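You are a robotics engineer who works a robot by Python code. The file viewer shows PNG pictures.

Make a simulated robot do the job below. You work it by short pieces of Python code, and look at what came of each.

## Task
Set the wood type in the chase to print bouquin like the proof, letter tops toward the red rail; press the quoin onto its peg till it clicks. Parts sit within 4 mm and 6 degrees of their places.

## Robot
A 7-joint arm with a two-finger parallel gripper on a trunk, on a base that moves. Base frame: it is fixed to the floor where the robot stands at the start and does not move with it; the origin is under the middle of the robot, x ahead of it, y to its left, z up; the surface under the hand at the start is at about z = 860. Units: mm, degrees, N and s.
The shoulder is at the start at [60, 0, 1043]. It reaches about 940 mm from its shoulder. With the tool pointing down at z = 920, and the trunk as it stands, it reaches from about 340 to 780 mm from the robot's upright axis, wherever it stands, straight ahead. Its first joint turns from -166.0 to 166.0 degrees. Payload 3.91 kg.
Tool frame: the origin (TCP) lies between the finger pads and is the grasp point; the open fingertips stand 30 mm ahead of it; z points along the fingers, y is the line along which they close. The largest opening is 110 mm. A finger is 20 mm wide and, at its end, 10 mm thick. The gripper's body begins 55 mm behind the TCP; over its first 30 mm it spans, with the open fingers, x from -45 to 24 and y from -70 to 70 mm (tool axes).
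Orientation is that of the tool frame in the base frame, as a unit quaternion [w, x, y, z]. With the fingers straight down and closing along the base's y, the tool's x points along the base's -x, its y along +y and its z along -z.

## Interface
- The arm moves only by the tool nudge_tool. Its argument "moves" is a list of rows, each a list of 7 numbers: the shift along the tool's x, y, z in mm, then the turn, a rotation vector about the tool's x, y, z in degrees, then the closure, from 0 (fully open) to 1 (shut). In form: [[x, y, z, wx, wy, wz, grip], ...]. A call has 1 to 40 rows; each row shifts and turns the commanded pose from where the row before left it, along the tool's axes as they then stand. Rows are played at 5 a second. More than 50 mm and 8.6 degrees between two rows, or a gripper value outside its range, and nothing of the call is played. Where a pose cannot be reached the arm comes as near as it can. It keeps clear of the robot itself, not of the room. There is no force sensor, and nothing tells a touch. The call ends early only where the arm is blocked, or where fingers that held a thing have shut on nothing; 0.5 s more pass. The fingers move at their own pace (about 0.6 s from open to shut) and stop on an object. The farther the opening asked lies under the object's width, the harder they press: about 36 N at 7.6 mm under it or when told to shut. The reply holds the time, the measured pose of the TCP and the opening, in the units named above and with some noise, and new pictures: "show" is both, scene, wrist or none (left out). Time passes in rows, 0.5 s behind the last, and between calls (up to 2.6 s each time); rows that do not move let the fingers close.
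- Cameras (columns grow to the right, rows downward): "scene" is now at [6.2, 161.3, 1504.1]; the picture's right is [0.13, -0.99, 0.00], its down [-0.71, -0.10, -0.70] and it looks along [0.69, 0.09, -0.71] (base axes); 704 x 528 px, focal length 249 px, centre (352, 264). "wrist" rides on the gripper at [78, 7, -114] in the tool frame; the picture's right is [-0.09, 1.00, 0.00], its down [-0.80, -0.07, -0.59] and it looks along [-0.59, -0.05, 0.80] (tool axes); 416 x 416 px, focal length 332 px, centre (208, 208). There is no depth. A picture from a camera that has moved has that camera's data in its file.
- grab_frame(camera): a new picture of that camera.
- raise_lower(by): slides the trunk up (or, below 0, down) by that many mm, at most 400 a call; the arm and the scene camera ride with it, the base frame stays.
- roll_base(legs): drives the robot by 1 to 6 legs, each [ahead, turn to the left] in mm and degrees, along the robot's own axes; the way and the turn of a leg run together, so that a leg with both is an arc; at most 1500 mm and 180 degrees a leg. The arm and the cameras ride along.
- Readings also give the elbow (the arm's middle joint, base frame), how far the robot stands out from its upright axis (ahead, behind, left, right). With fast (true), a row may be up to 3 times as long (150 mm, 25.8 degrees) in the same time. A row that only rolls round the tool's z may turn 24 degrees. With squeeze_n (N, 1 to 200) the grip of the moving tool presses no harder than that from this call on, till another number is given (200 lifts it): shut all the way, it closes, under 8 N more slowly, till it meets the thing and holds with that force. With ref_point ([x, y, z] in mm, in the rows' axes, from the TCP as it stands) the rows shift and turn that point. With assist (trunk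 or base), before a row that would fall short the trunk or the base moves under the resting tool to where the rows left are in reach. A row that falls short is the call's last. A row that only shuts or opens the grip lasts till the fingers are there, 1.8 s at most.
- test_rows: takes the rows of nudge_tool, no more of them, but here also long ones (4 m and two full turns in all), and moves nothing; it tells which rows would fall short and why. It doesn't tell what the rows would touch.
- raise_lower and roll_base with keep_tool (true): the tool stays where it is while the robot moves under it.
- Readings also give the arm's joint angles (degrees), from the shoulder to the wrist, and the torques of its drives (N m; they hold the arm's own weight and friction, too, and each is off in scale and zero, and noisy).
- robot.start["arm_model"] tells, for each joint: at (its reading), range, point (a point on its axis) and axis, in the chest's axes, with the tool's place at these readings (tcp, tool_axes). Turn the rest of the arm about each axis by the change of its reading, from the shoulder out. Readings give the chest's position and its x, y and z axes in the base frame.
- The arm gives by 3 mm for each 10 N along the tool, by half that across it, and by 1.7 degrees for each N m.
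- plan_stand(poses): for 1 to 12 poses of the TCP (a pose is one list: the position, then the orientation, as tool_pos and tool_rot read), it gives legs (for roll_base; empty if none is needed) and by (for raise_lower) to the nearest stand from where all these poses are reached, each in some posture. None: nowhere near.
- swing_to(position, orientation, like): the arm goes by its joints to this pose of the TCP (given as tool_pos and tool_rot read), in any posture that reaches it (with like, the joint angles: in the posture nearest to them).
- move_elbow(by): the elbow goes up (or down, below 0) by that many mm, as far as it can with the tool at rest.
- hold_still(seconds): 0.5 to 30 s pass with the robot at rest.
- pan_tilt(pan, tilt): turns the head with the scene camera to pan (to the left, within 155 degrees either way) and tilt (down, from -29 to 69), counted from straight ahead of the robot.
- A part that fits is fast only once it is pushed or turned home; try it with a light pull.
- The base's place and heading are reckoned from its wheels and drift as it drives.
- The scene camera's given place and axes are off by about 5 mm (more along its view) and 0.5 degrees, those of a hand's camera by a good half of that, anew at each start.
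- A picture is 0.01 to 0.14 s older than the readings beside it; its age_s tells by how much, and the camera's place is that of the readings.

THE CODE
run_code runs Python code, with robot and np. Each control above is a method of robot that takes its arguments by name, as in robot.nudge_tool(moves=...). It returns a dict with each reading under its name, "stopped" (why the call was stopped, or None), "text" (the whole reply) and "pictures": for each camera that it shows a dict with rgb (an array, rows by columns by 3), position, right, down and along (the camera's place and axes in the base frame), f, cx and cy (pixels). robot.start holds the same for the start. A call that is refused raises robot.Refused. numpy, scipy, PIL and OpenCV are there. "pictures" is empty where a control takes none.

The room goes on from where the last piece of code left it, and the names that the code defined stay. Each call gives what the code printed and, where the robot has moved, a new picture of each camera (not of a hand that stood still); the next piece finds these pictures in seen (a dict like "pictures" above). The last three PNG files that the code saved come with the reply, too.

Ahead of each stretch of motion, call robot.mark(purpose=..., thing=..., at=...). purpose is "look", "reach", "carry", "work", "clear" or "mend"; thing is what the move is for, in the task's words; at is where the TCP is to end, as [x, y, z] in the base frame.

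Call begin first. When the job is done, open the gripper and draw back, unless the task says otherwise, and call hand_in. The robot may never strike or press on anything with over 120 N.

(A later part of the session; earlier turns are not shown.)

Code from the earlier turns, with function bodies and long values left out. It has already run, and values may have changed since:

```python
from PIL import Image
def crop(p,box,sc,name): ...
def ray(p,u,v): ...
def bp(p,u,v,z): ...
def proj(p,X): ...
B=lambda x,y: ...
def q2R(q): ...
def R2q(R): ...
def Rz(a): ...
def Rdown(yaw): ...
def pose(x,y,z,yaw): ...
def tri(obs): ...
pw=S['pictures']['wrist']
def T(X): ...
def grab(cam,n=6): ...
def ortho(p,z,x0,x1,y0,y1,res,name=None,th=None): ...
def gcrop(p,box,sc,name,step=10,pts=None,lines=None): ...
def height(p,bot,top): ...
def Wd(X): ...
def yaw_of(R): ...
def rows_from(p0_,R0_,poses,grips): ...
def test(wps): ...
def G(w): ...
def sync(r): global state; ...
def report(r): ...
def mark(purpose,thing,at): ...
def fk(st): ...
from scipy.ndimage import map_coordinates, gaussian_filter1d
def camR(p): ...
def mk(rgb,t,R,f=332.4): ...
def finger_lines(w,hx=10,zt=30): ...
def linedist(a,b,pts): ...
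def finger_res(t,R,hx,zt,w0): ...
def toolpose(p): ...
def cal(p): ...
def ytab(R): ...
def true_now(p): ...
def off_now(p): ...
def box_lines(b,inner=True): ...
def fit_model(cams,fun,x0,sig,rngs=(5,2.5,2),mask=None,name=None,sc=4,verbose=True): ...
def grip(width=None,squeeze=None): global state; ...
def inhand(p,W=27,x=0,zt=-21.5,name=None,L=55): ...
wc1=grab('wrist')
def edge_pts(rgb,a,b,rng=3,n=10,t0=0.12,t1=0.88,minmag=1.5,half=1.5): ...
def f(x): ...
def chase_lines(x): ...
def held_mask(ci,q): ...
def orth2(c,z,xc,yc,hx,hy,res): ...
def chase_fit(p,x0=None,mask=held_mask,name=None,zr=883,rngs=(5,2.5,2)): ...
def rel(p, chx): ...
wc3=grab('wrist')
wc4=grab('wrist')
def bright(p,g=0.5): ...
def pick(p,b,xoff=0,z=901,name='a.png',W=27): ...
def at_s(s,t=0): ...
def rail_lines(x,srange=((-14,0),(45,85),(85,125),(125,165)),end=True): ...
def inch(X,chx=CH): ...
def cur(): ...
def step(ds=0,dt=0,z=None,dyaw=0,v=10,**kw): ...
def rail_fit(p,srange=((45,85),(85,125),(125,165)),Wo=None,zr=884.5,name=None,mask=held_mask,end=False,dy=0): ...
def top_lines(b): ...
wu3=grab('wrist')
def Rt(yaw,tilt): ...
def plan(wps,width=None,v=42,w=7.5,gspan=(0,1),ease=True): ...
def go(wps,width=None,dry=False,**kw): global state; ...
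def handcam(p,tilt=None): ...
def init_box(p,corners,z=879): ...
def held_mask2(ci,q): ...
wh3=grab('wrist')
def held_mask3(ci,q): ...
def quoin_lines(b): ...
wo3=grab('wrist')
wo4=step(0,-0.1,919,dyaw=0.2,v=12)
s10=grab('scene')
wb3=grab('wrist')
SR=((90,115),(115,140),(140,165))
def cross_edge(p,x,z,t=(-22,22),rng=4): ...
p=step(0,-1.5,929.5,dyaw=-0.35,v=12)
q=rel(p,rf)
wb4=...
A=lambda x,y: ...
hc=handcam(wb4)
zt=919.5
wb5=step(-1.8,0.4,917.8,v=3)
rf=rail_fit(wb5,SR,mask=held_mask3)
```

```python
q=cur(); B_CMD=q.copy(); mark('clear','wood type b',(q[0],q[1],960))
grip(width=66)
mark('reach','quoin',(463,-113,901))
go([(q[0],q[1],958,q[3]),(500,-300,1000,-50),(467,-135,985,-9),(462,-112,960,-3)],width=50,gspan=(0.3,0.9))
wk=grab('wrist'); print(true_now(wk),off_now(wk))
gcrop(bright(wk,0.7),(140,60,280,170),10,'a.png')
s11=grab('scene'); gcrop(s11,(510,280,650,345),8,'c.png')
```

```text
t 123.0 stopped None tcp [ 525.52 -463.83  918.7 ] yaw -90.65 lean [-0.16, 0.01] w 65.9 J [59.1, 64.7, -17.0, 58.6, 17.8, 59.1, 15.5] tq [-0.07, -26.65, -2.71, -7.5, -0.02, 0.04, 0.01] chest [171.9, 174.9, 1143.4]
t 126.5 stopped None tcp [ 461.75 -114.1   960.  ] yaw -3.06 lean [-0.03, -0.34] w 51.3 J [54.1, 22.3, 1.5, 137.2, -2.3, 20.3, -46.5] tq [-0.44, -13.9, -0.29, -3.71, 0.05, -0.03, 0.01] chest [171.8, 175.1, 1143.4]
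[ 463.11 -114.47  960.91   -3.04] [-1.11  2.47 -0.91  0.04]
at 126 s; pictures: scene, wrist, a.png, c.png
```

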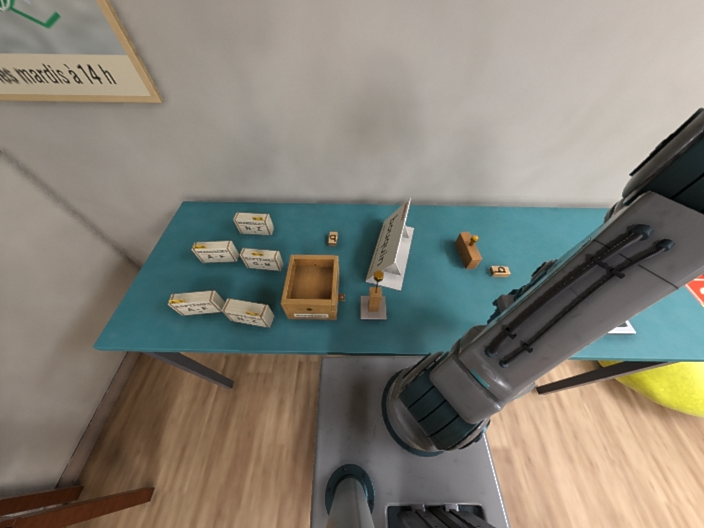

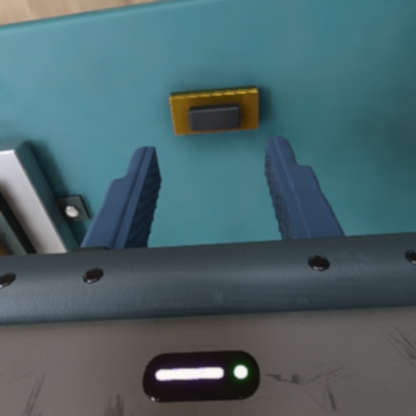

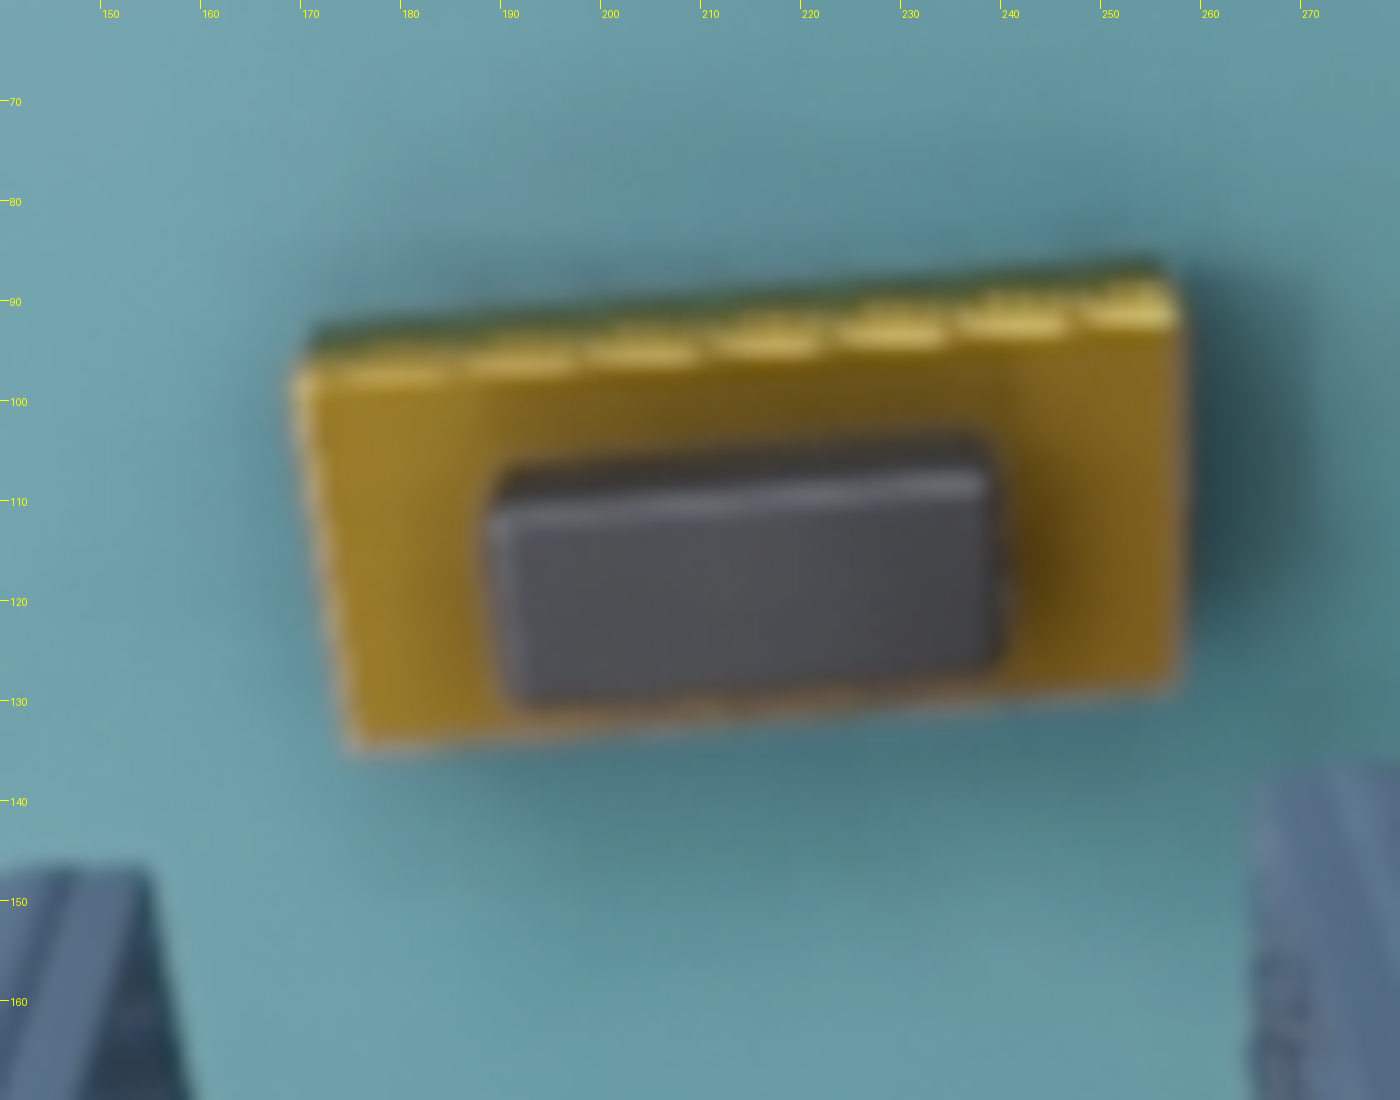

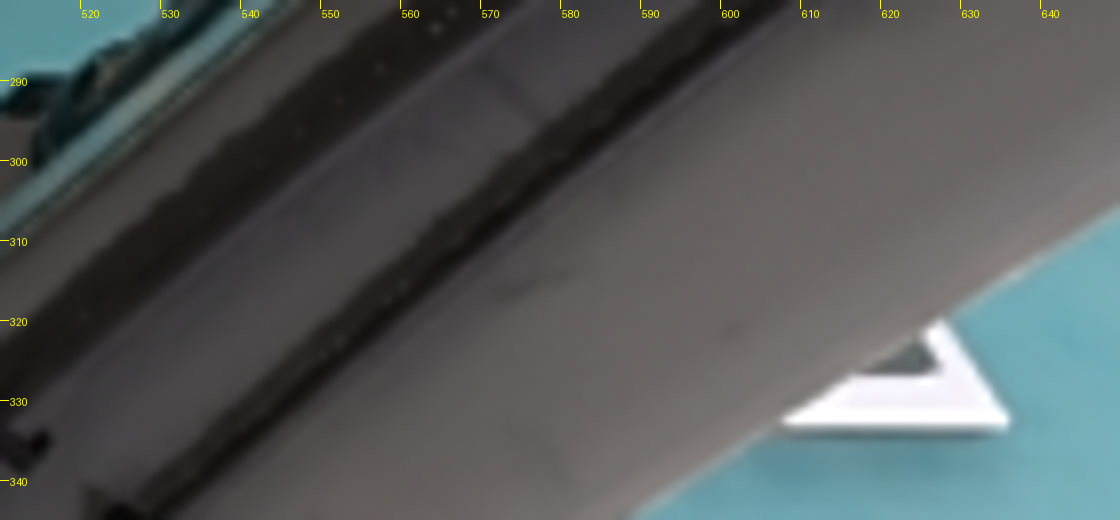

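```python
A=lambda x,y:(140+x/10,60+y/10);ck=cal(wk)
cs=[A(290,378),A(1185,310),A(1180,690),A(348,757)]
for z in (868,870,872): print(np.array(init_box(wk,cs,z)))
def vheight(c,top,bot,z):
    X=bp(c,*top,z);hs=np.arange(0,30,.1);e=np.abs(proj(c,X-np.outer(hs,[0,0,1]))[:,1]-bot[1]);return hs[e.argmin()]
print('body h',vheight(ck,A(740,345),A(740,287),870),'grip h',vheight(ck,A(740,497),A(740,445),881))
for z in (878,881,884): print(np.array(init_box(wk,[A(483,515),A(1003,478),A(1008,672),A(505,716)],z)))
bk=np.array(init_box(wk,cs,870)); offk=off_now(wk)*[.8,.8,1,0]
go([np.array([bk[0],bk[1],918,bk[2]])+offk],width=44,v=25)
wk1=grab('wrist'); print(true_now(wk1),off_now(wk1))
gcrop(bright(wk1,0.7),(130,90,290,210),9,'a.png')
```

```text
[ 464.58 -112.95   -3.15   24.64   55.16  868.     19.  ]
[ 463.82 -112.86   -3.15   24.41   54.63  870.     19.  ]
[ 463.07 -112.77   -3.15   24.17   54.09  872.     19.  ]
body h 11.5 grip h 8.9
[ 464.35 -112.9    -3.02   12.31   31.45  878.     19.  ]
[ 463.16 -112.76   -3.02   12.12   30.97  881.     19.  ]
[ 461.97 -112.61   -3.02   11.93   30.49  884.     19.  ]
t 127.7 stopped None tcp [ 462.78 -113.93  919.8 ] yaw -3.06 lean [-0.15, -0.33] w 45.1 J [53.2, 29.5, 0.9, 137.1, -2.8, 13.3, -45.8] tq [-0.29, -14.28, -0.11, -2.68, 0.01, -0.15, 0.0] chest [171.8, 175.0, 1143.4]
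[ 463.73 -112.46  918.44   -2.98] [-0.81  1.57 -1.35 -0.17]
at 128 s; pictures: scene, wrist, a.png
```

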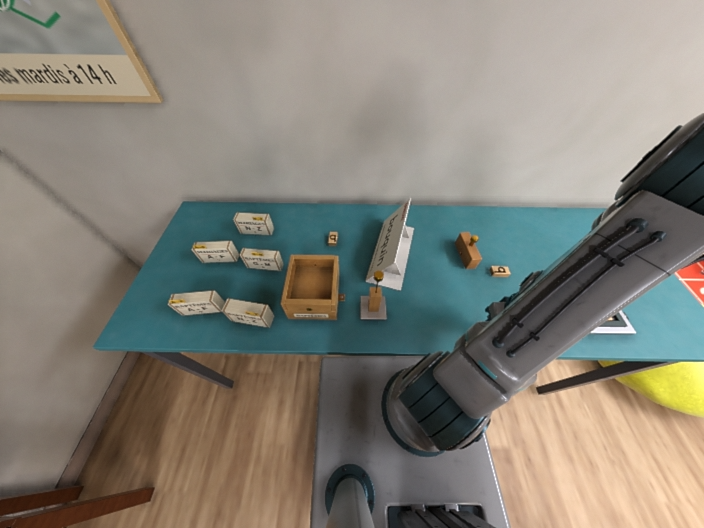

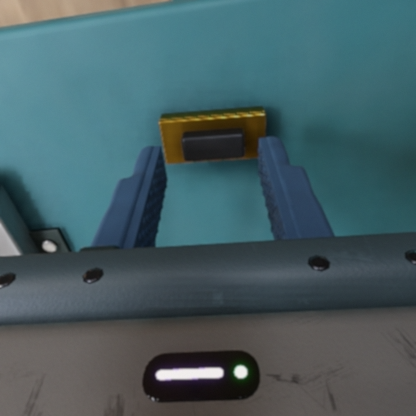

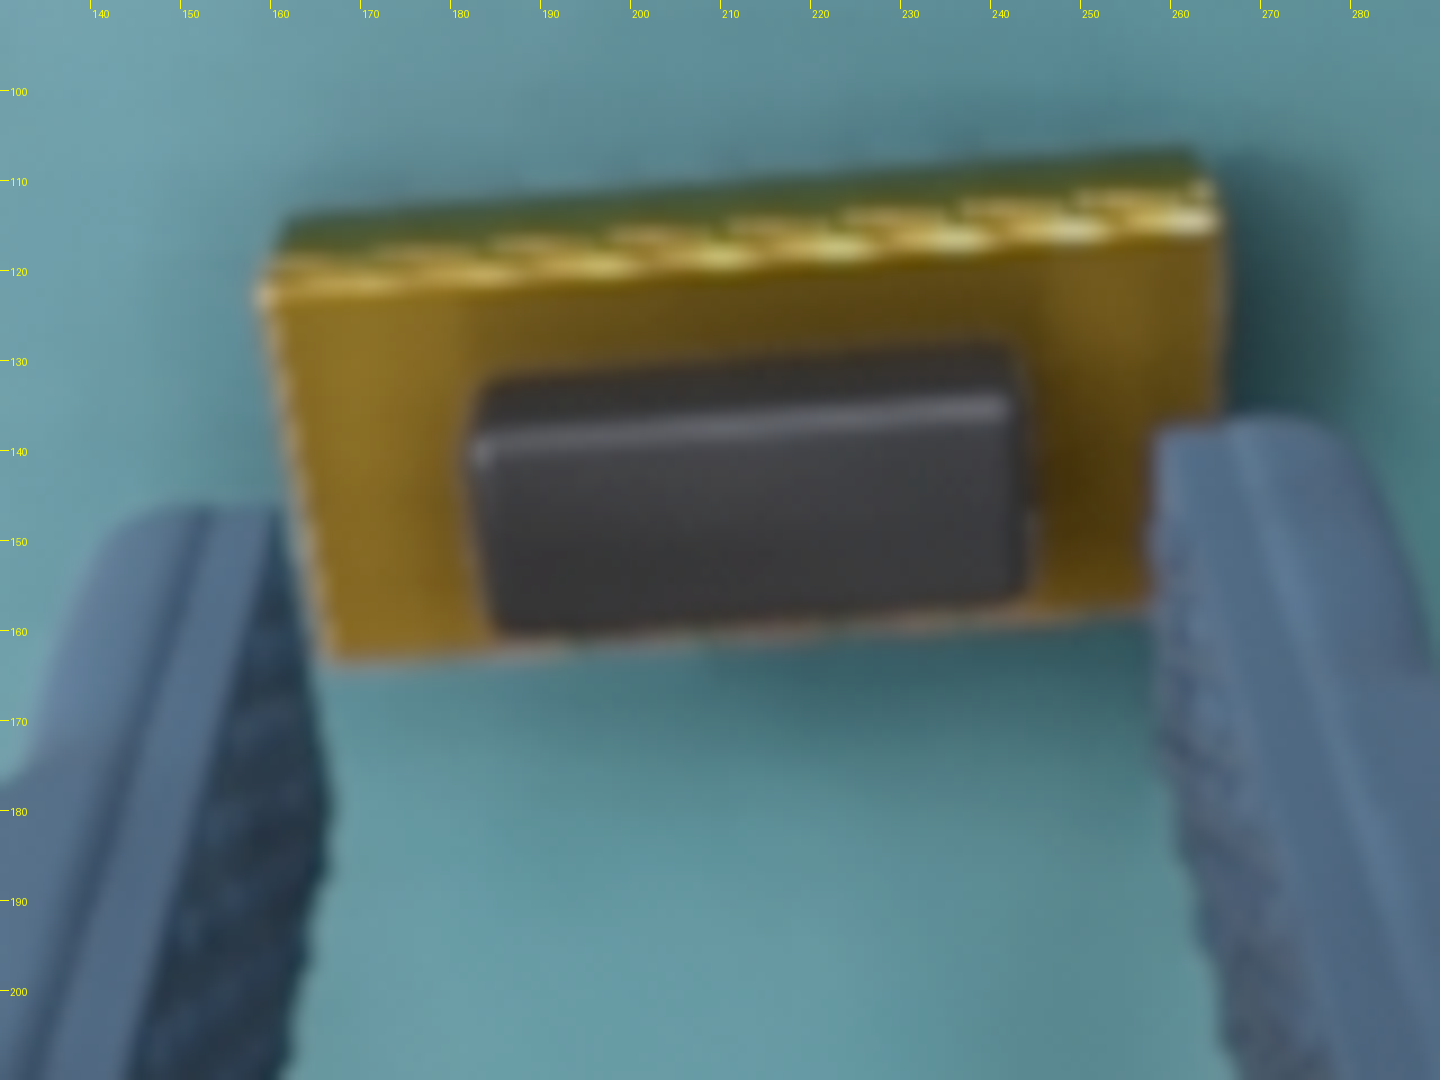

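```python
A=lambda x,y:(130+x/9,90+y/9);hc=handcam(wk1)
zz=871-918.6
e=[bp(hc,*A(*uv),zz) for uv in [(255,298),(1225,218),(328,670),(1150,612)]];print(e)
print('h',vheight(hc,A(740,257),A(740,180),zz))
dx=np.mean([v[0] for v in e]);dy=(e[0][1]+e[1][1])/2;print(dx,dy)
q=cur();q[:3]+=Rz(q[3])@np.array([dx,dy,0]);q[2]=901.3
go([q],v=12)
grip(squeeze=200)
wk2=grab('wrist'); print(true_now(wk2),off_now(wk2))
gcrop(bright(wk2,0.6),(130,100,290,220),9,'a.png')
```

```text
[array([-13.5 , -25.86, -47.6 ]), array([-13.56,  28.43, -47.6 ]), array([ 10.39, -25.61, -47.6 ]), array([ 10.57,  24.34, -47.6 ])]
h 11.9
-1.5270305969911622 1.281726137910237
t 128.8 stopped None tcp [ 461.7  -112.07  902.2 ] yaw -3.06 lean [-0.15, -0.33] w 45.1 J [53.0, 32.4, 0.6, 137.1, -3.0, 10.3, -45.7] tq [0.26, -15.47, 0.05, -2.5, 0.01, 0.11, -0.08] chest [171.7, 175.2, 1143.4]
t 129.3 stopped None tcp [ 461.7  -112.07  902.4 ] yaw -2.94 lean [-0.01, -0.11] w 31.4 J [53.3, 32.3, 0.8, 137.1, -3.0, 10.5, -45.8] tq [-0.04, -14.91, -0.11, -2.52, 0.04, -0.14, -0.02] chest [171.8, 175.0, 1143.4]
[ 463.05 -110.05  902.09   -3.05] [-1.58  0.53 -0.79 -0.1 ]
at 129 s; pictures: scene, wrist, a.png
```

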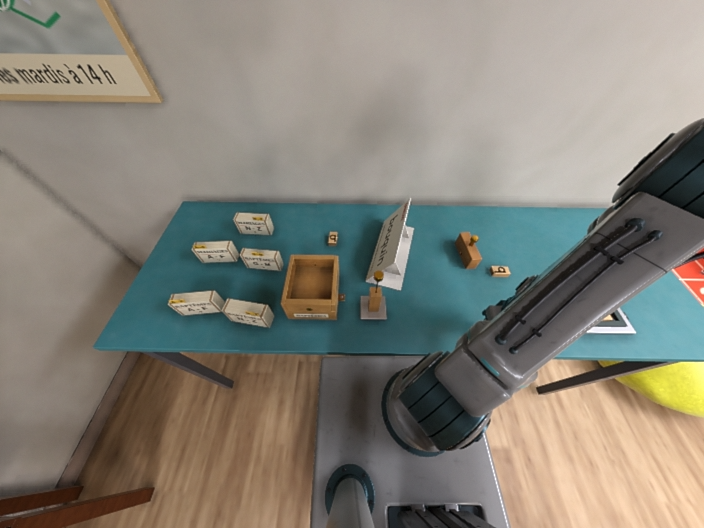

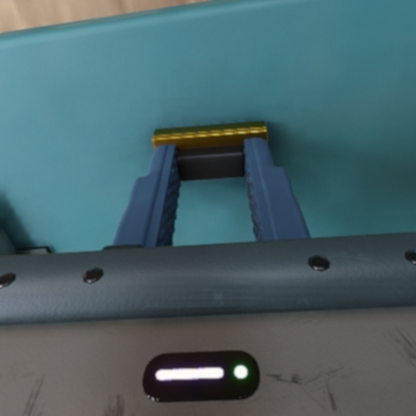

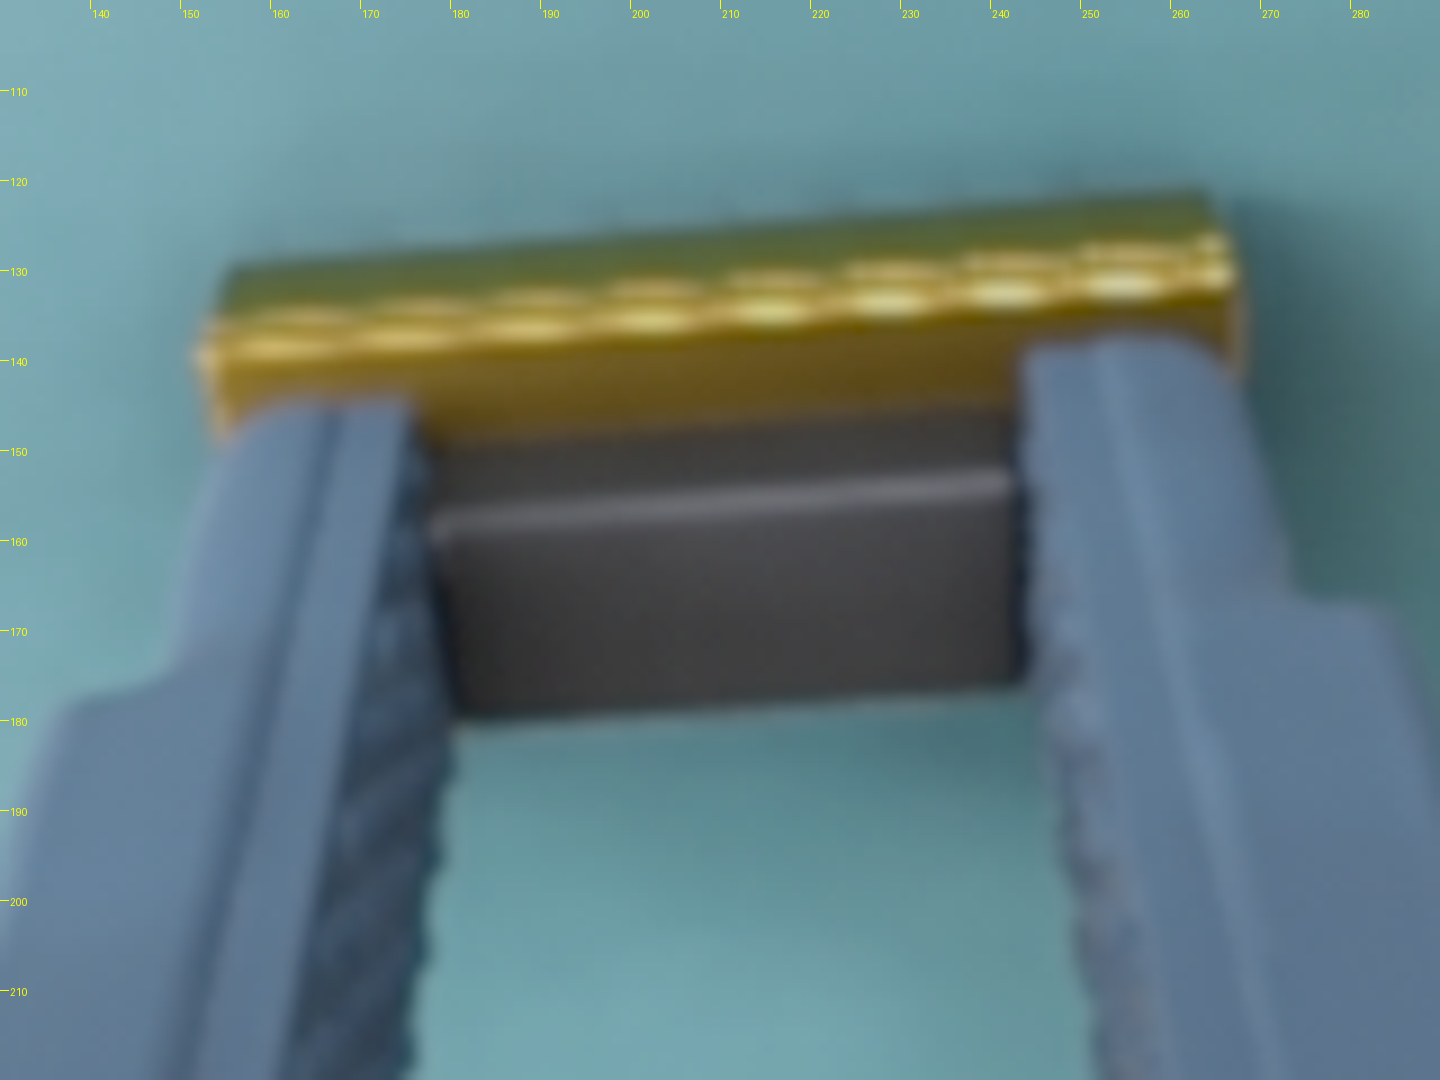

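```python
A=lambda x,y:(130+x/9,100+y/9);hc=handcam(wk2)
print('body top near',bp(hc,*A(193,358),-31.3),bp(hc,*A(1240,276),-31.3))
print('body bottom near',bp(hc,*A(228,264),-43.3),bp(hc,*A(1210,187),-43.3))
print('grip base near',bp(hc,*A(720,428),-31.3),'grip top',bp(hc,*A(720,500),-21.3),bp(hc,*A(745,708),-21.3))
q=cur(); mark('carry','quoin',(524.6,-491.4,919))
go([(q[0],q[1],950,q[3]-1),(495,-290,1010,-48),(522,-465,1000,-86),(524.6,-491.4,975,-90.75)])
wk3=grab('wrist'); print(true_now(wk3),off_now(wk3))
SR=((120,145),(145,170),(170,195))
rf=rail_fit(wk3,SR,mask=held_mask3); print(rel(wk3,rf))
gcrop(wk3,(120,60,300,240),7,'b.png')
```

```text
body top near [-12.09 -27.29 -31.3 ] [-12.08  27.07 -31.3 ]
body bottom near [-12.11 -27.07 -43.3 ] [-12.    27.08 -43.3 ]
grip base near [ -5.79  -0.18 -31.3 ] grip top [ -6.77  -0.06 -21.3 ] [  5.48   0.22 -21.3 ]
t 132.9 stopped None tcp [ 525.7  -492.39  977.  ] yaw -90.65 lean [0.06, -0.25] w 31.4 J [61.5, 65.5, -17.1, 46.5, 16.5, 69.5, 17.0] tq [-0.51, -28.53, -1.94, -7.79, 0.01, -0.07, -0.07] chest [171.8, 175.1, 1144.0]
[ 527.86 -491.96  976.66  -90.77] [-3.26  0.56 -1.66  0.02]
fit [ 528.71 -289.3   -90.58   89.55  884.5 ] med res 0.00 n 46
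[202.66   1.2  976.66  -0.18]
at 133 s; pictures: scene, wrist, b.png
```

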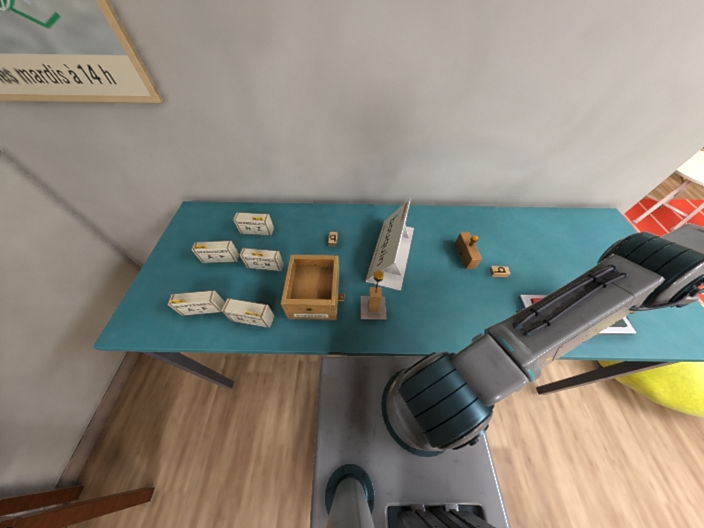

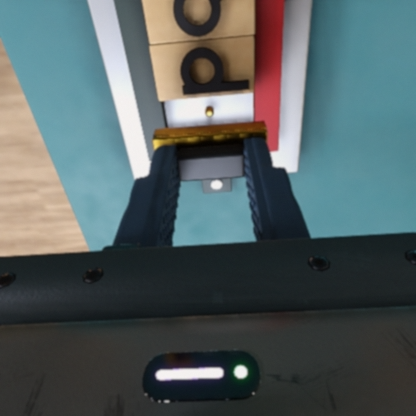

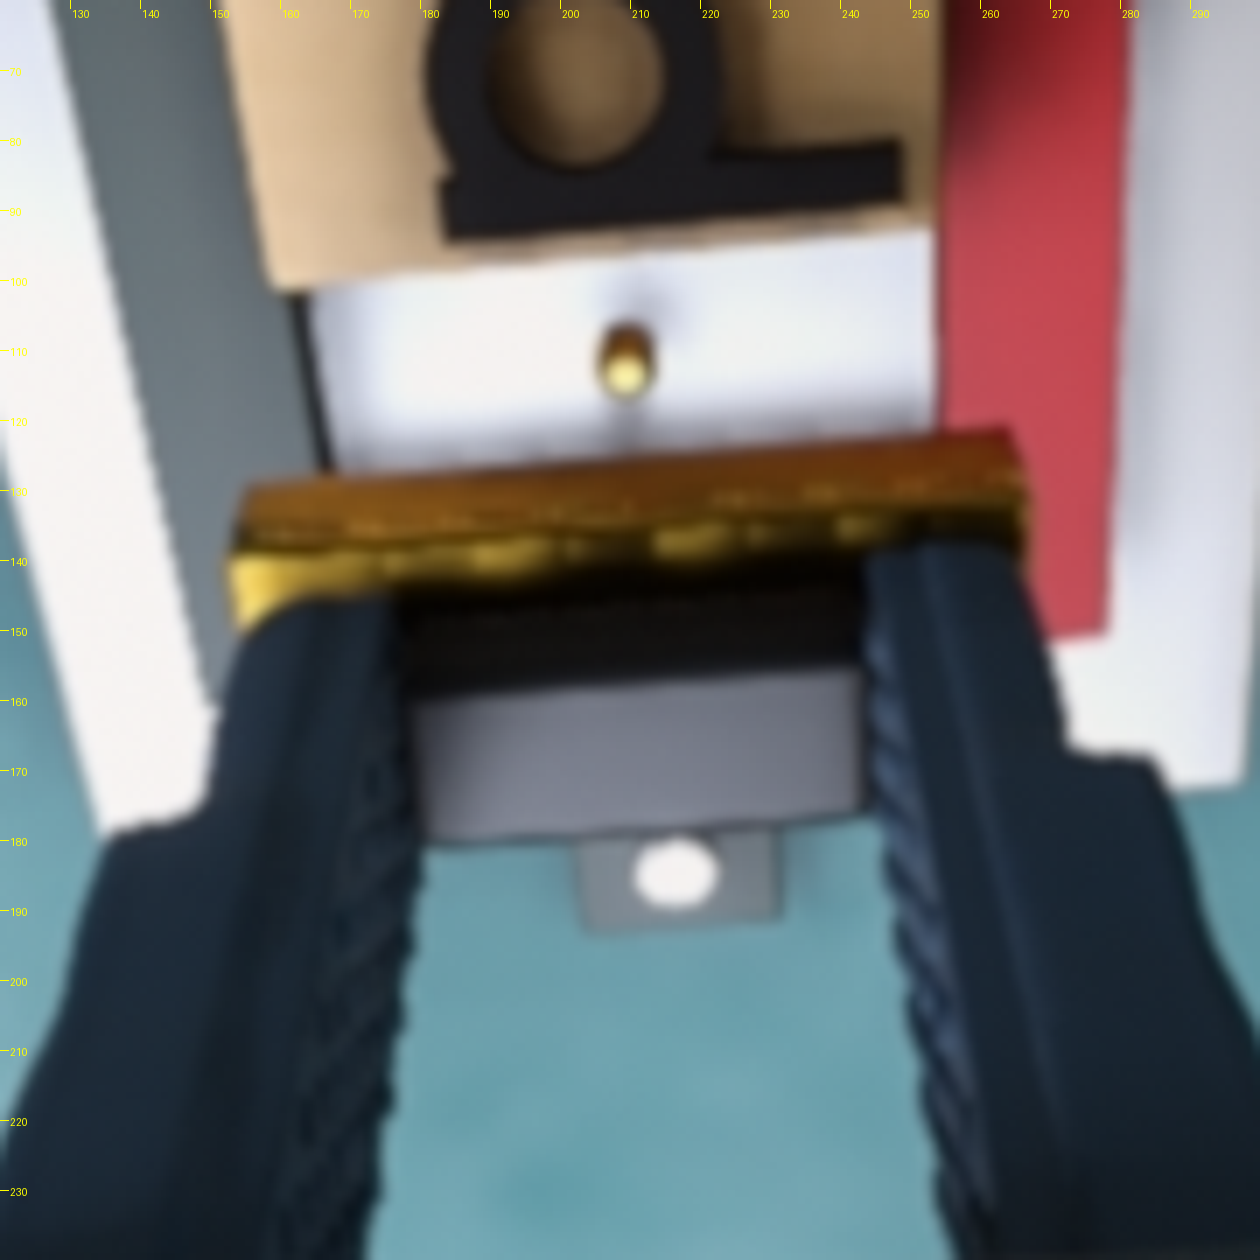

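```python
A=lambda x,y:(120+x/7,60+y/7);hc=handcam(wk3);zt=976.2
pf=bp(hc,*A(626,321),876.3-zt);pt=bp(hc,*A(627,377),883-zt);pl=bp(hc,*A(597,360),880-zt);pr=bp(hc,*A(657,360),880-zt)
print(pf,pt,pl,pr)
be=cross_edge(wk3,-15,896.3-zt,rng=2.5);print('b edge',be,bp(hc,*A(274,294),896.3-zt),bp(hc,*A(935,229),896.3-zt))
px=(pf[0]+(pr[1]-pl[1])/2+pt[0])/2;py=(pl[1]+pr[1])/2;D=px-be[0];print('peg',px,py,'D',D)
wk4=step(px,py+0.3,931,dyaw=0.15,v=16)
rf=rail_fit(wk4,SR,mask=held_mask3); q=rel(wk4,rf); print(q)
rf2=rail_fit(wk4,SR,mask=held_mask3,Wo=89.35); zt=q[2]-(rf2[4]-884.5);print('z',zt)
print(cross_edge(wk4,-D,896.3-zt,t=(-25,-13),rng=3),cross_edge(wk4,-D,896.3-zt,rng=3))
gcrop(wk4,(120,80,300,220),8,'b.png')
```

```text
[ -1.69  -1.11 -99.9 ] [  1.11  -1.23 -93.2 ] [  0.41  -3.95 -96.2 ] [  0.87   1.56 -96.2 ]
b edge (np.float64(-14.138912681207074), np.float64(0.053641311317725544)) [-13.53 -29.56 -79.9 ] [-14.24  25.51 -79.9 ]
peg 1.0873995658977011 -1.1983915665170386 D 15.226312247104776
t 134.3 stopped None tcp [ 524.76 -495.8   932.6 ] yaw -90.57 lean [-0.02, -0.32] w 31.4 J [61.9, 69.2, -16.5, 46.2, 16.9, 66.0, 16.7] tq [0.07, -28.99, -2.21, -7.55, 0.02, -0.09, -0.06] chest [171.8, 175.1, 1144.0]
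[ 525.79 -494.01  931.55  -90.62] [-2.1   1.53 -0.55  0.02]
fit [ 527.61 -289.3   -90.51   89.36  884.5 ] med res 0.01 n 55
[204.72   0.02 931.55  -0.11]
fit [ 527.61 -289.3   -90.52   89.35  884.52] med res 0.00 n 55
z 931.5341176245986
(np.float64(-15.721672701531432), np.float64(0.8458003267178564)) (np.float64(-16.47236817935786), np.float64(1.3084550774936727))
at 134 s; pictures: scene, wrist, b.png
```

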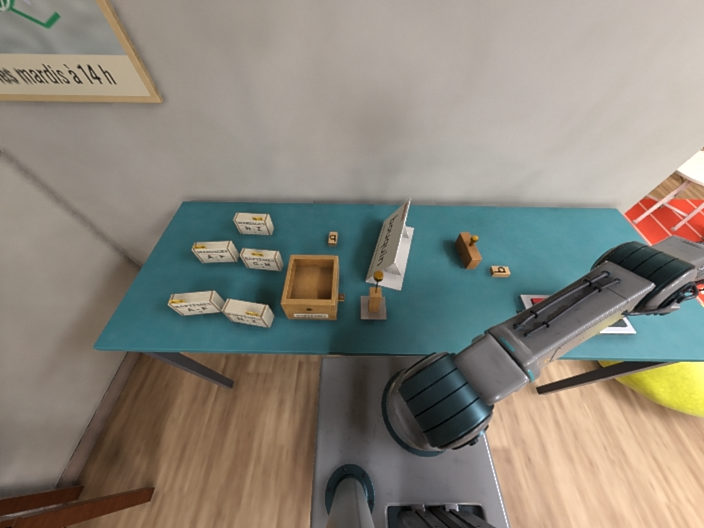

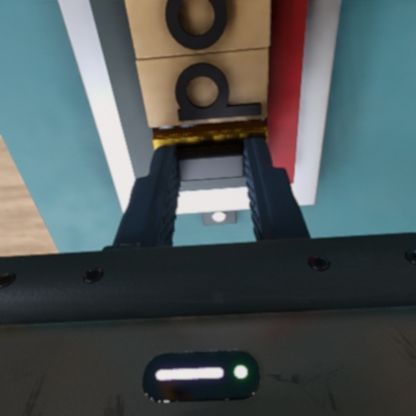

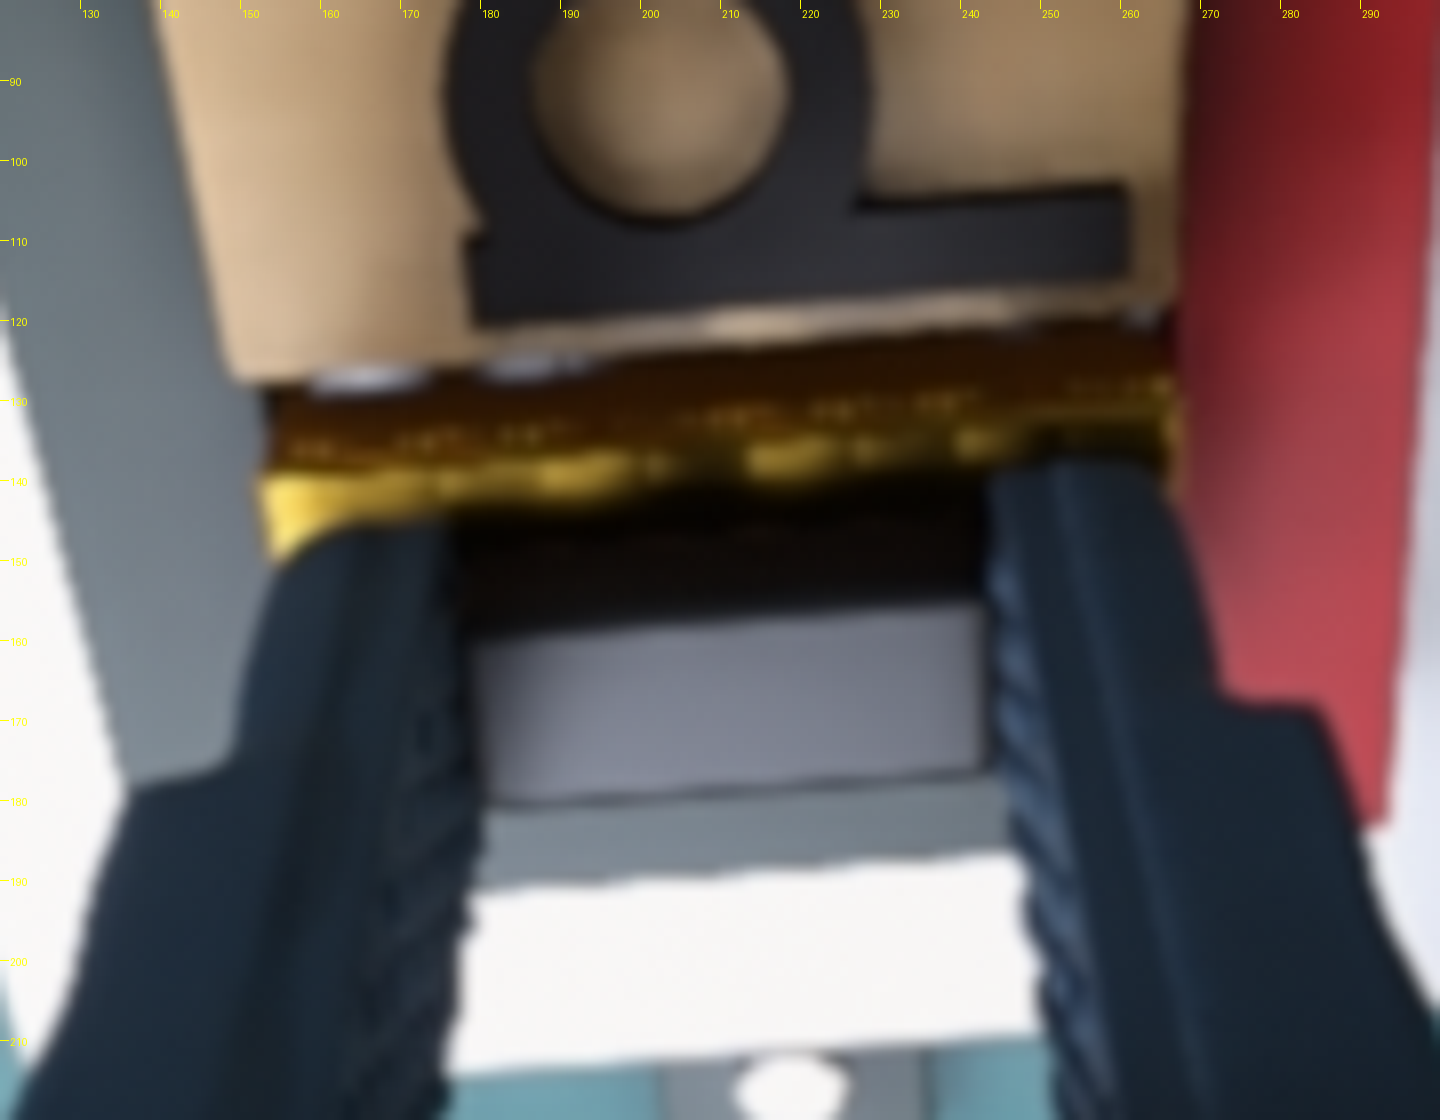

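```python
def seam(p,x,z,rng=2.5):
    hc=handcam(p);xs=np.arange(x-rng,x+rng,0.05);ys=np.r_[np.linspace(-24,-15,10),np.linspace(14,24,10)]
    Pn=np.array([[[a,b,z] for b in ys] for a in xs]);uv=proj(hc,Pn)-0.5
    g=map_coordinates(p['rgb'].astype(float).sum(2),[uv[...,1],uv[...,0]],order=3).mean(1);return xs[g.argmin()]
for p,zt,x in ((wk3,976.3,-43.9),(wk4,931.5,-45.6)):
    print('seam',seam(p,x,896.3-zt))
hc=handcam(wk4);print('corner',bp(hc,120+232/8,80+383/8,896.3-931.5))
print('outer end now',cross_edge(wk4,29,884.5-931.5,t=(-14,14),rng=4))
print('outer end wk3',cross_edge(wk3,31,884.5-976.3,t=(38,42),rng=4))
print('outer end wb4 (peg 28.47)',cross_edge(wb4,58,884.5-919.5,t=(-20,20),rng=1.8))
print('wb3 outer',cross_edge(wb3,57,884.5-951.4,t=(-20,20),rng=3))
```

```text
seam -43.95000000000014
seam -46.50000000000009
corner [-16.44 -28.2  -35.2 ]
outer end now (np.float64(28.51611894552238), np.float64(0.23372647298830554))
outer end wk3 (np.float64(30.619765629565805), np.float64(2.15423700676075))
outer end wb4 (peg 28.47) (np.float64(58.24228136319155), np.float64(0.0007853182087441115))
wb3 outer (np.float64(57.0841218249455), np.float64(-0.5967892994633743))
at 134 s; pictures: none, as the robot has not moved
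```

```python
def kstate(p):
    rf2=rail_fit(p,SR,mask=held_mask3,Wo=89.35); q=rel(p,rf2); zt=q[2]-(rf2[4]-884.5)
    s1=seam(p,-45.2,896.3-zt)+45.04; s2=cross_edge(p,29.6,884.5-zt,t=(-12,12),rng=4)[0]-29.65
    print('z by rails %.2f  t %.2f  peg x %.2f %.2f  dyaw %.2f'%(zt,q[1],s1,s2,q[3])); return zt,q[1],(s1+s2)/2
p=step(-1.3,0.1,928.5,v=4); zt,t,sx=kstate(p)
if abs(t)<0.9 and abs(sx)<0.9:
    q=cur(); mark('work','quoin',(q[0],q[1],919))
    wk5=step(sx*0.8,-t*0.8,918.5,v=4); kstate(wk5)
    gcrop(wk5,(120,80,300,230),8,'b.png')
```

```text
t 134.9 stopped None tcp [ 523.71 -496.07  931.3 ] yaw -90.65 lean [0.29, -0.51] w 31.4 J [61.9, 69.0, -16.5, 46.9, 16.9, 65.4, 16.6] tq [-1.0, -26.74, -1.65, -6.67, 0.11, 0.16, -0.08] chest [171.6, 175.3, 1144.1]
[ 525.3  -494.35  930.6   -90.74] [-1.5   3.17 -2.1   0.14]
fit [ 528.11 -289.3   -90.64   89.35  884.61] med res 0.00 n 54
z by rails 930.49  t -0.51  peg x -0.51 -0.26  dyaw -0.10
t 136.0 stopped None tcp [ 524.49 -493.95  931.9 ] yaw -90.65 lean [0.34, -0.92] w 31.4 J [61.7, 68.9, -16.5, 47.3, 16.9, 64.5, 16.6] tq [-1.03, -14.74, -0.81, -2.11, 0.16, -0.38, 0.01] chest [172.7, 175.7, 1144.1]
[ 525.12 -492.33  930.66  -90.75] [ -0.91   1.45 -12.16   0.15]
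fit [ 527.91 -289.3   -90.65   89.35  884.95] med res 0.01 n 55
z by rails 930.21  t -0.48  peg x -0.16 -0.46  dyaw -0.10
at 136 s; pictures: scene, wrist, b.png
```

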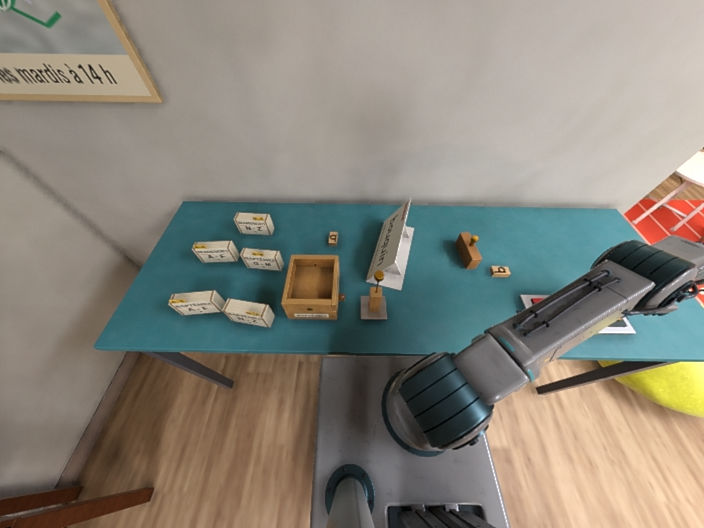

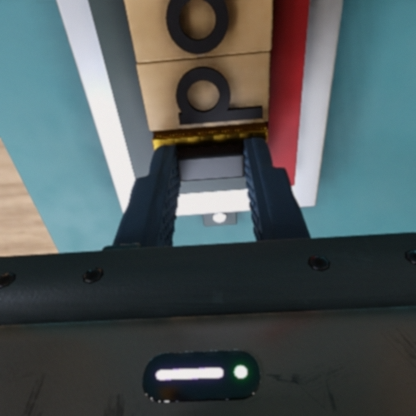

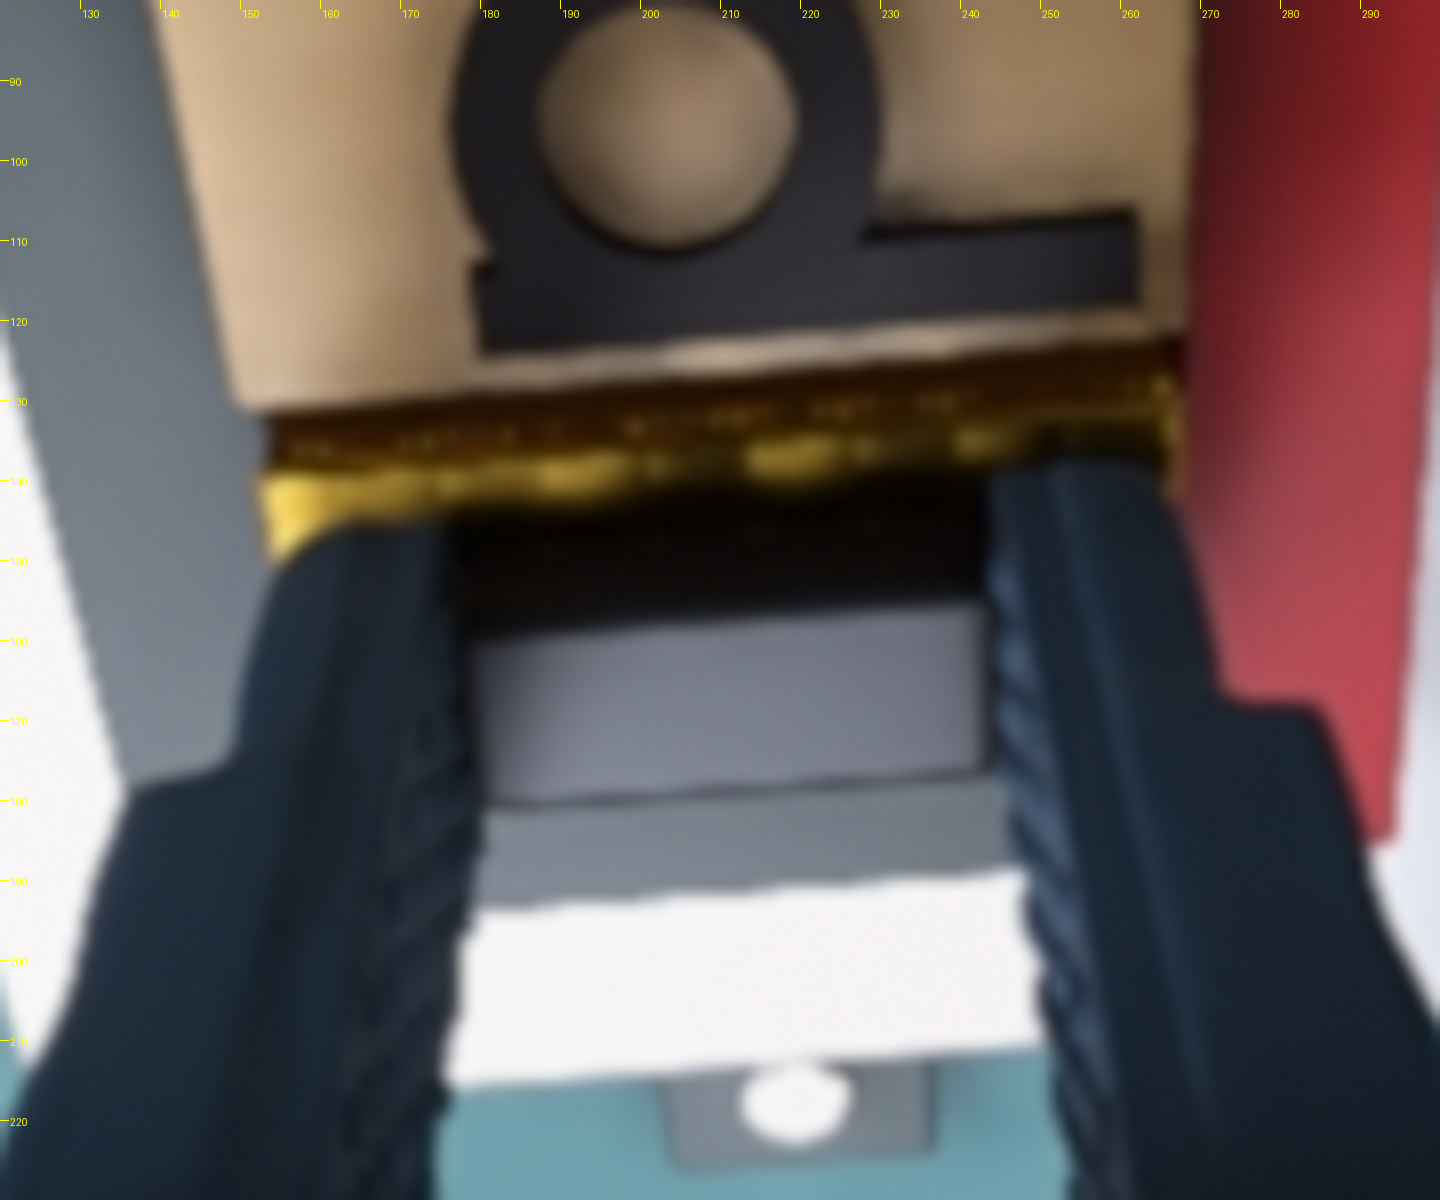

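```python
c=cal(wc4);A=lambda x,y:(100+x/6,50+y/6)
print('rail h',vheight(c,A(45,315),A(78,273),884.5),vheight(c,A(1241,213),A(1212,173),884.5),vheight(c,A(640,270),A(640,222),884.5))
c=cal(wc3)
print('rail h',vheight(c,A(83,270),A(116,231),884.5),vheight(c,A(1215,170),A(1188,132),884.5))
print('block h',vheight(handcam(wu3),(110+266/7,100+333/7),(110+310/7,100+207/7),-24.2))
for zf in (874.5,876.3):
    hc=handcam(wo4);A=lambda x,y:(110+x/7,100+y/7);zt=919.8
    pf=bp(hc,*A(765,893),zf-zt);r_=(bp(hc,*A(796,935),zf+4-zt)[1]-bp(hc,*A(736,935),zf+4-zt)[1])/2
    print(zf,'peg x',pf[0]+r_,'r',r_,[(h,round(bp(hc,*A(767,971),zf+h-zt)[0],1)) for h in (6,7,8,9,10)])
hc=handcam(wk2);A=lambda x,y:(130+x/9,100+y/9)
for z in (-31.3,-33):
    print(z,bp(hc,*A(193,358),z),bp(hc,*A(1240,276),z),'grip',bp(hc,*A(720,428),z)[0],bp(hc,*A(720,500),z+9)[0],bp(hc,*A(745,708),z+9)[0])
hc=handcam(wk1);A=lambda x,y:(130+x/9,90+y/9)
print([bp(hc,*A(*uv),-49.3) for uv in [(255,298),(1225,218),(328,670),(1150,612)]])
hc=handcam(wk5);print('outer end',bp(hc,120+740/8,80+892/8,884.5-930.3),bp(hc,120+1380/8,80+845/8,884.5-930.3))
hc=handcam(wb4);print('wb4 inner/outer/peg',bp(hc,110+760/7,100+853/7,-35),bp(hc,110+720/7,100+993/7,-35),bp(hc,110+746/7,100+698/7,882-919.5))
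```

```text
rail h 9.600000000000001 10.100000000000001 11.5
rail h 9.9 10.600000000000001
block h 20.1
874.5 peg x 58.51905693043269 r 2.6205040619189983 [(6, np.float64(59.8)), (7, np.float64(58.9)), (8, np.float64(58.0)), (9, np.float64(57.1)), (10, np.float64(56.2))]
876.3 peg x 56.97997524632847 r 2.5899605015759124 [(6, np.float64(58.2)), (7, np.float64(57.3)), (8, np.float64(56.4)), (9, np.float64(55.5)), (10, np.float64(54.6))]
-31.3 [-12.09 -27.29 -31.3 ] [-12.08  27.07 -31.3 ] grip -5.788451832261131 -6.243839772700056 6.096480316255011
-33 [-11.33 -27.68 -33.  ] [-11.31  27.32 -33.  ] grip -4.951690812825191 -5.357188898466163 7.138031973525798
[array([-12.83, -26.2 , -49.3 ]), array([-12.89,  28.66, -49.3 ]), array([ 11.31, -25.95, -49.3 ]), array([ 11.5 ,  24.53, -49.3 ])]
outer end [ 29.07  -1.72 -45.8 ] [ 28.81  43.72 -45.8 ]
wb4 inner/outer/peg [ 42.98   0.63 -35.  ] [ 58.11  -3.84 -35.  ] [ 29.18   0.52 -37.5 ]
at 136 s; pictures: none, as the robot has not moved
```

```python
q=cur(); mark('mend','quoin',(q[0],q[1]+0.5,932))
p=step(-0.5,0,931.3,v=6); zt,t,sx=kstate(p)
hc=handcam(p); print('outer',cross_edge(p,30,884.5-zt,t=(-12,12),rng=4))
```

```text
t 137.1 stopped None tcp [ 526.25 -491.25  932.5 ] yaw -90.65 lean [-0.1, -0.24] w 31.4 J [61.7, 68.6, -16.5, 47.6, 16.8, 65.3, 16.6] tq [-0.12, -28.29, -2.25, -8.04, 0.01, -0.11, -0.02] chest [171.9, 174.8, 1143.6]
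[ 526.13 -491.03  930.62  -90.59] [-1.92  0.66  0.68 -0.01]
fit [ 528.24 -289.3   -90.56   89.35  884.  ] med res 0.01 n 54
z by rails 931.12  t -0.12  peg x 2.09 2.43  dyaw -0.03
outer (np.float64(32.06241343744253), np.float64(0.16902035453152675))
at 137 s; pictures: scene, wrist
```

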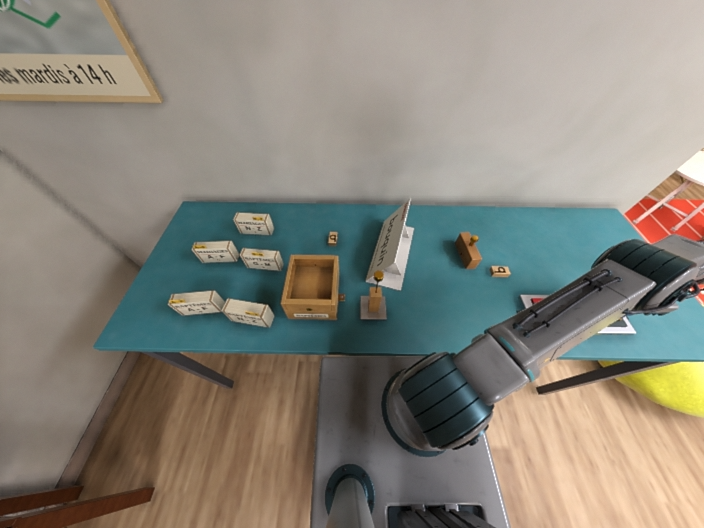

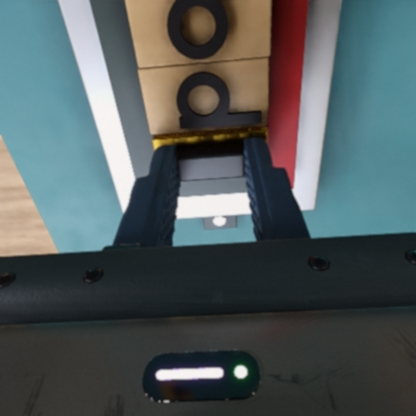

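```python
q=cur(); mark('work','quoin',(q[0],q[1]-1,920))
p=step(1.1,0.1,928.8,v=3); zt,t,sx=kstate(p)
print('outer',cross_edge(p,30,884.5-zt,t=(-12,12),rng=4))
```

```text
t 138.0 stopped None tcp [ 524.63 -493.66  929.  ] yaw -90.65 lean [-0.02, -0.32] w 31.4 J [61.8, 69.1, -16.5, 46.8, 16.8, 65.5, 16.7] tq [-0.04, -28.67, -2.19, -7.81, 0.04, -0.1, -0.02] chest [172.1, 174.5, 1143.7]
[ 526.17 -492.44  929.08  -90.57] [-1.87  0.96 -0.28 -0.03]
fit [ 527.71 -289.3   -90.49   89.35  884.21] med res 0.01 n 57
z by rails 929.38  t 0.21  peg x 0.14 0.43  dyaw -0.08
outer (np.float64(30.06935337639755), np.float64(0.3457814770255454))
at 138 s; pictures: scene, wrist
```

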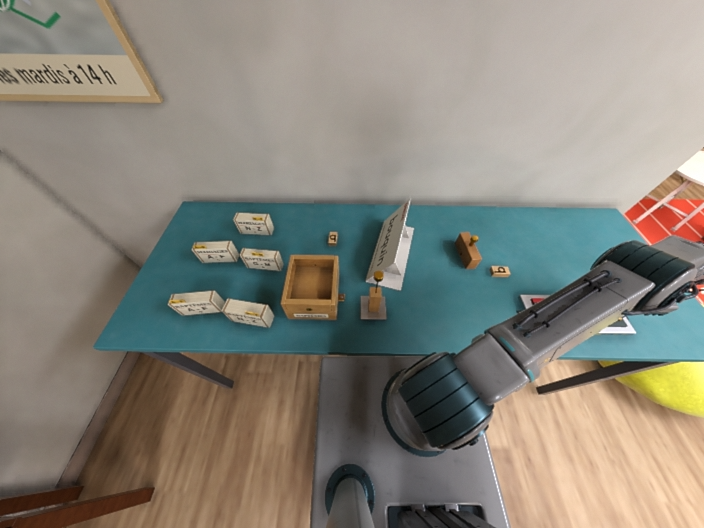

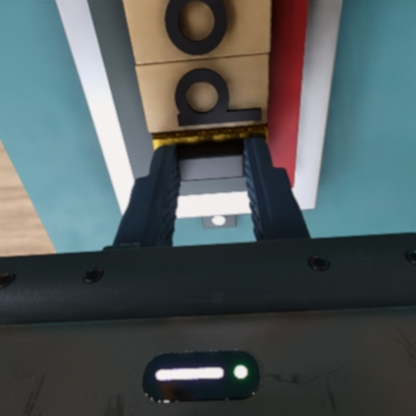

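```python
p=step(-0.2,0,922.5,v=3); zt,t,sx=kstate(p)
if zt<926.5:
    p=step(0,0,917,v=3); zt,t,sx=kstate(p)
gcrop(p,(120,80,300,240),8,'b.png')
```

```text
t 139.2 stopped None tcp [ 525.18 -493.23  924.1 ] yaw -90.65 lean [-0.02, -0.32] w 31.4 J [61.8, 69.6, -16.4, 46.9, 16.9, 65.0, 16.6] tq [0.04, -28.57, -2.2, -8.04, 0.03, -0.06, -0.04] chest [172.1, 174.5, 1143.7]
[ 527.17 -492.94  922.83  -90.73] [-2.86  1.67 -0.33  0.13]
fit [ 529.19 -289.3   -90.64   89.35  884.27] med res 0.01 n 56
z by rails 923.06  t 0.24  peg x 0.49 0.80  dyaw -0.09
t 140.1 stopped None tcp [ 524.72 -493.68  921.2 ] yaw -90.65 lean [0.13, -0.5] w 31.4 J [61.8, 69.7, -16.4, 47.1, 16.9, 64.4, 16.6] tq [-0.29, -24.63, -1.76, -6.49, 0.01, 0.15, 0.0] chest [171.8, 174.9, 1143.8]
[ 526.2  -492.72  921.02  -90.62] [-1.9   1.44 -4.02  0.02]
fit [ 528.3  -289.3   -90.48   89.35  884.97] med res 0.00 n 56
z by rails 920.55  t -0.40  peg x 0.34 0.49  dyaw -0.14
at 140 s; pictures: scene, wrist, b.png
```

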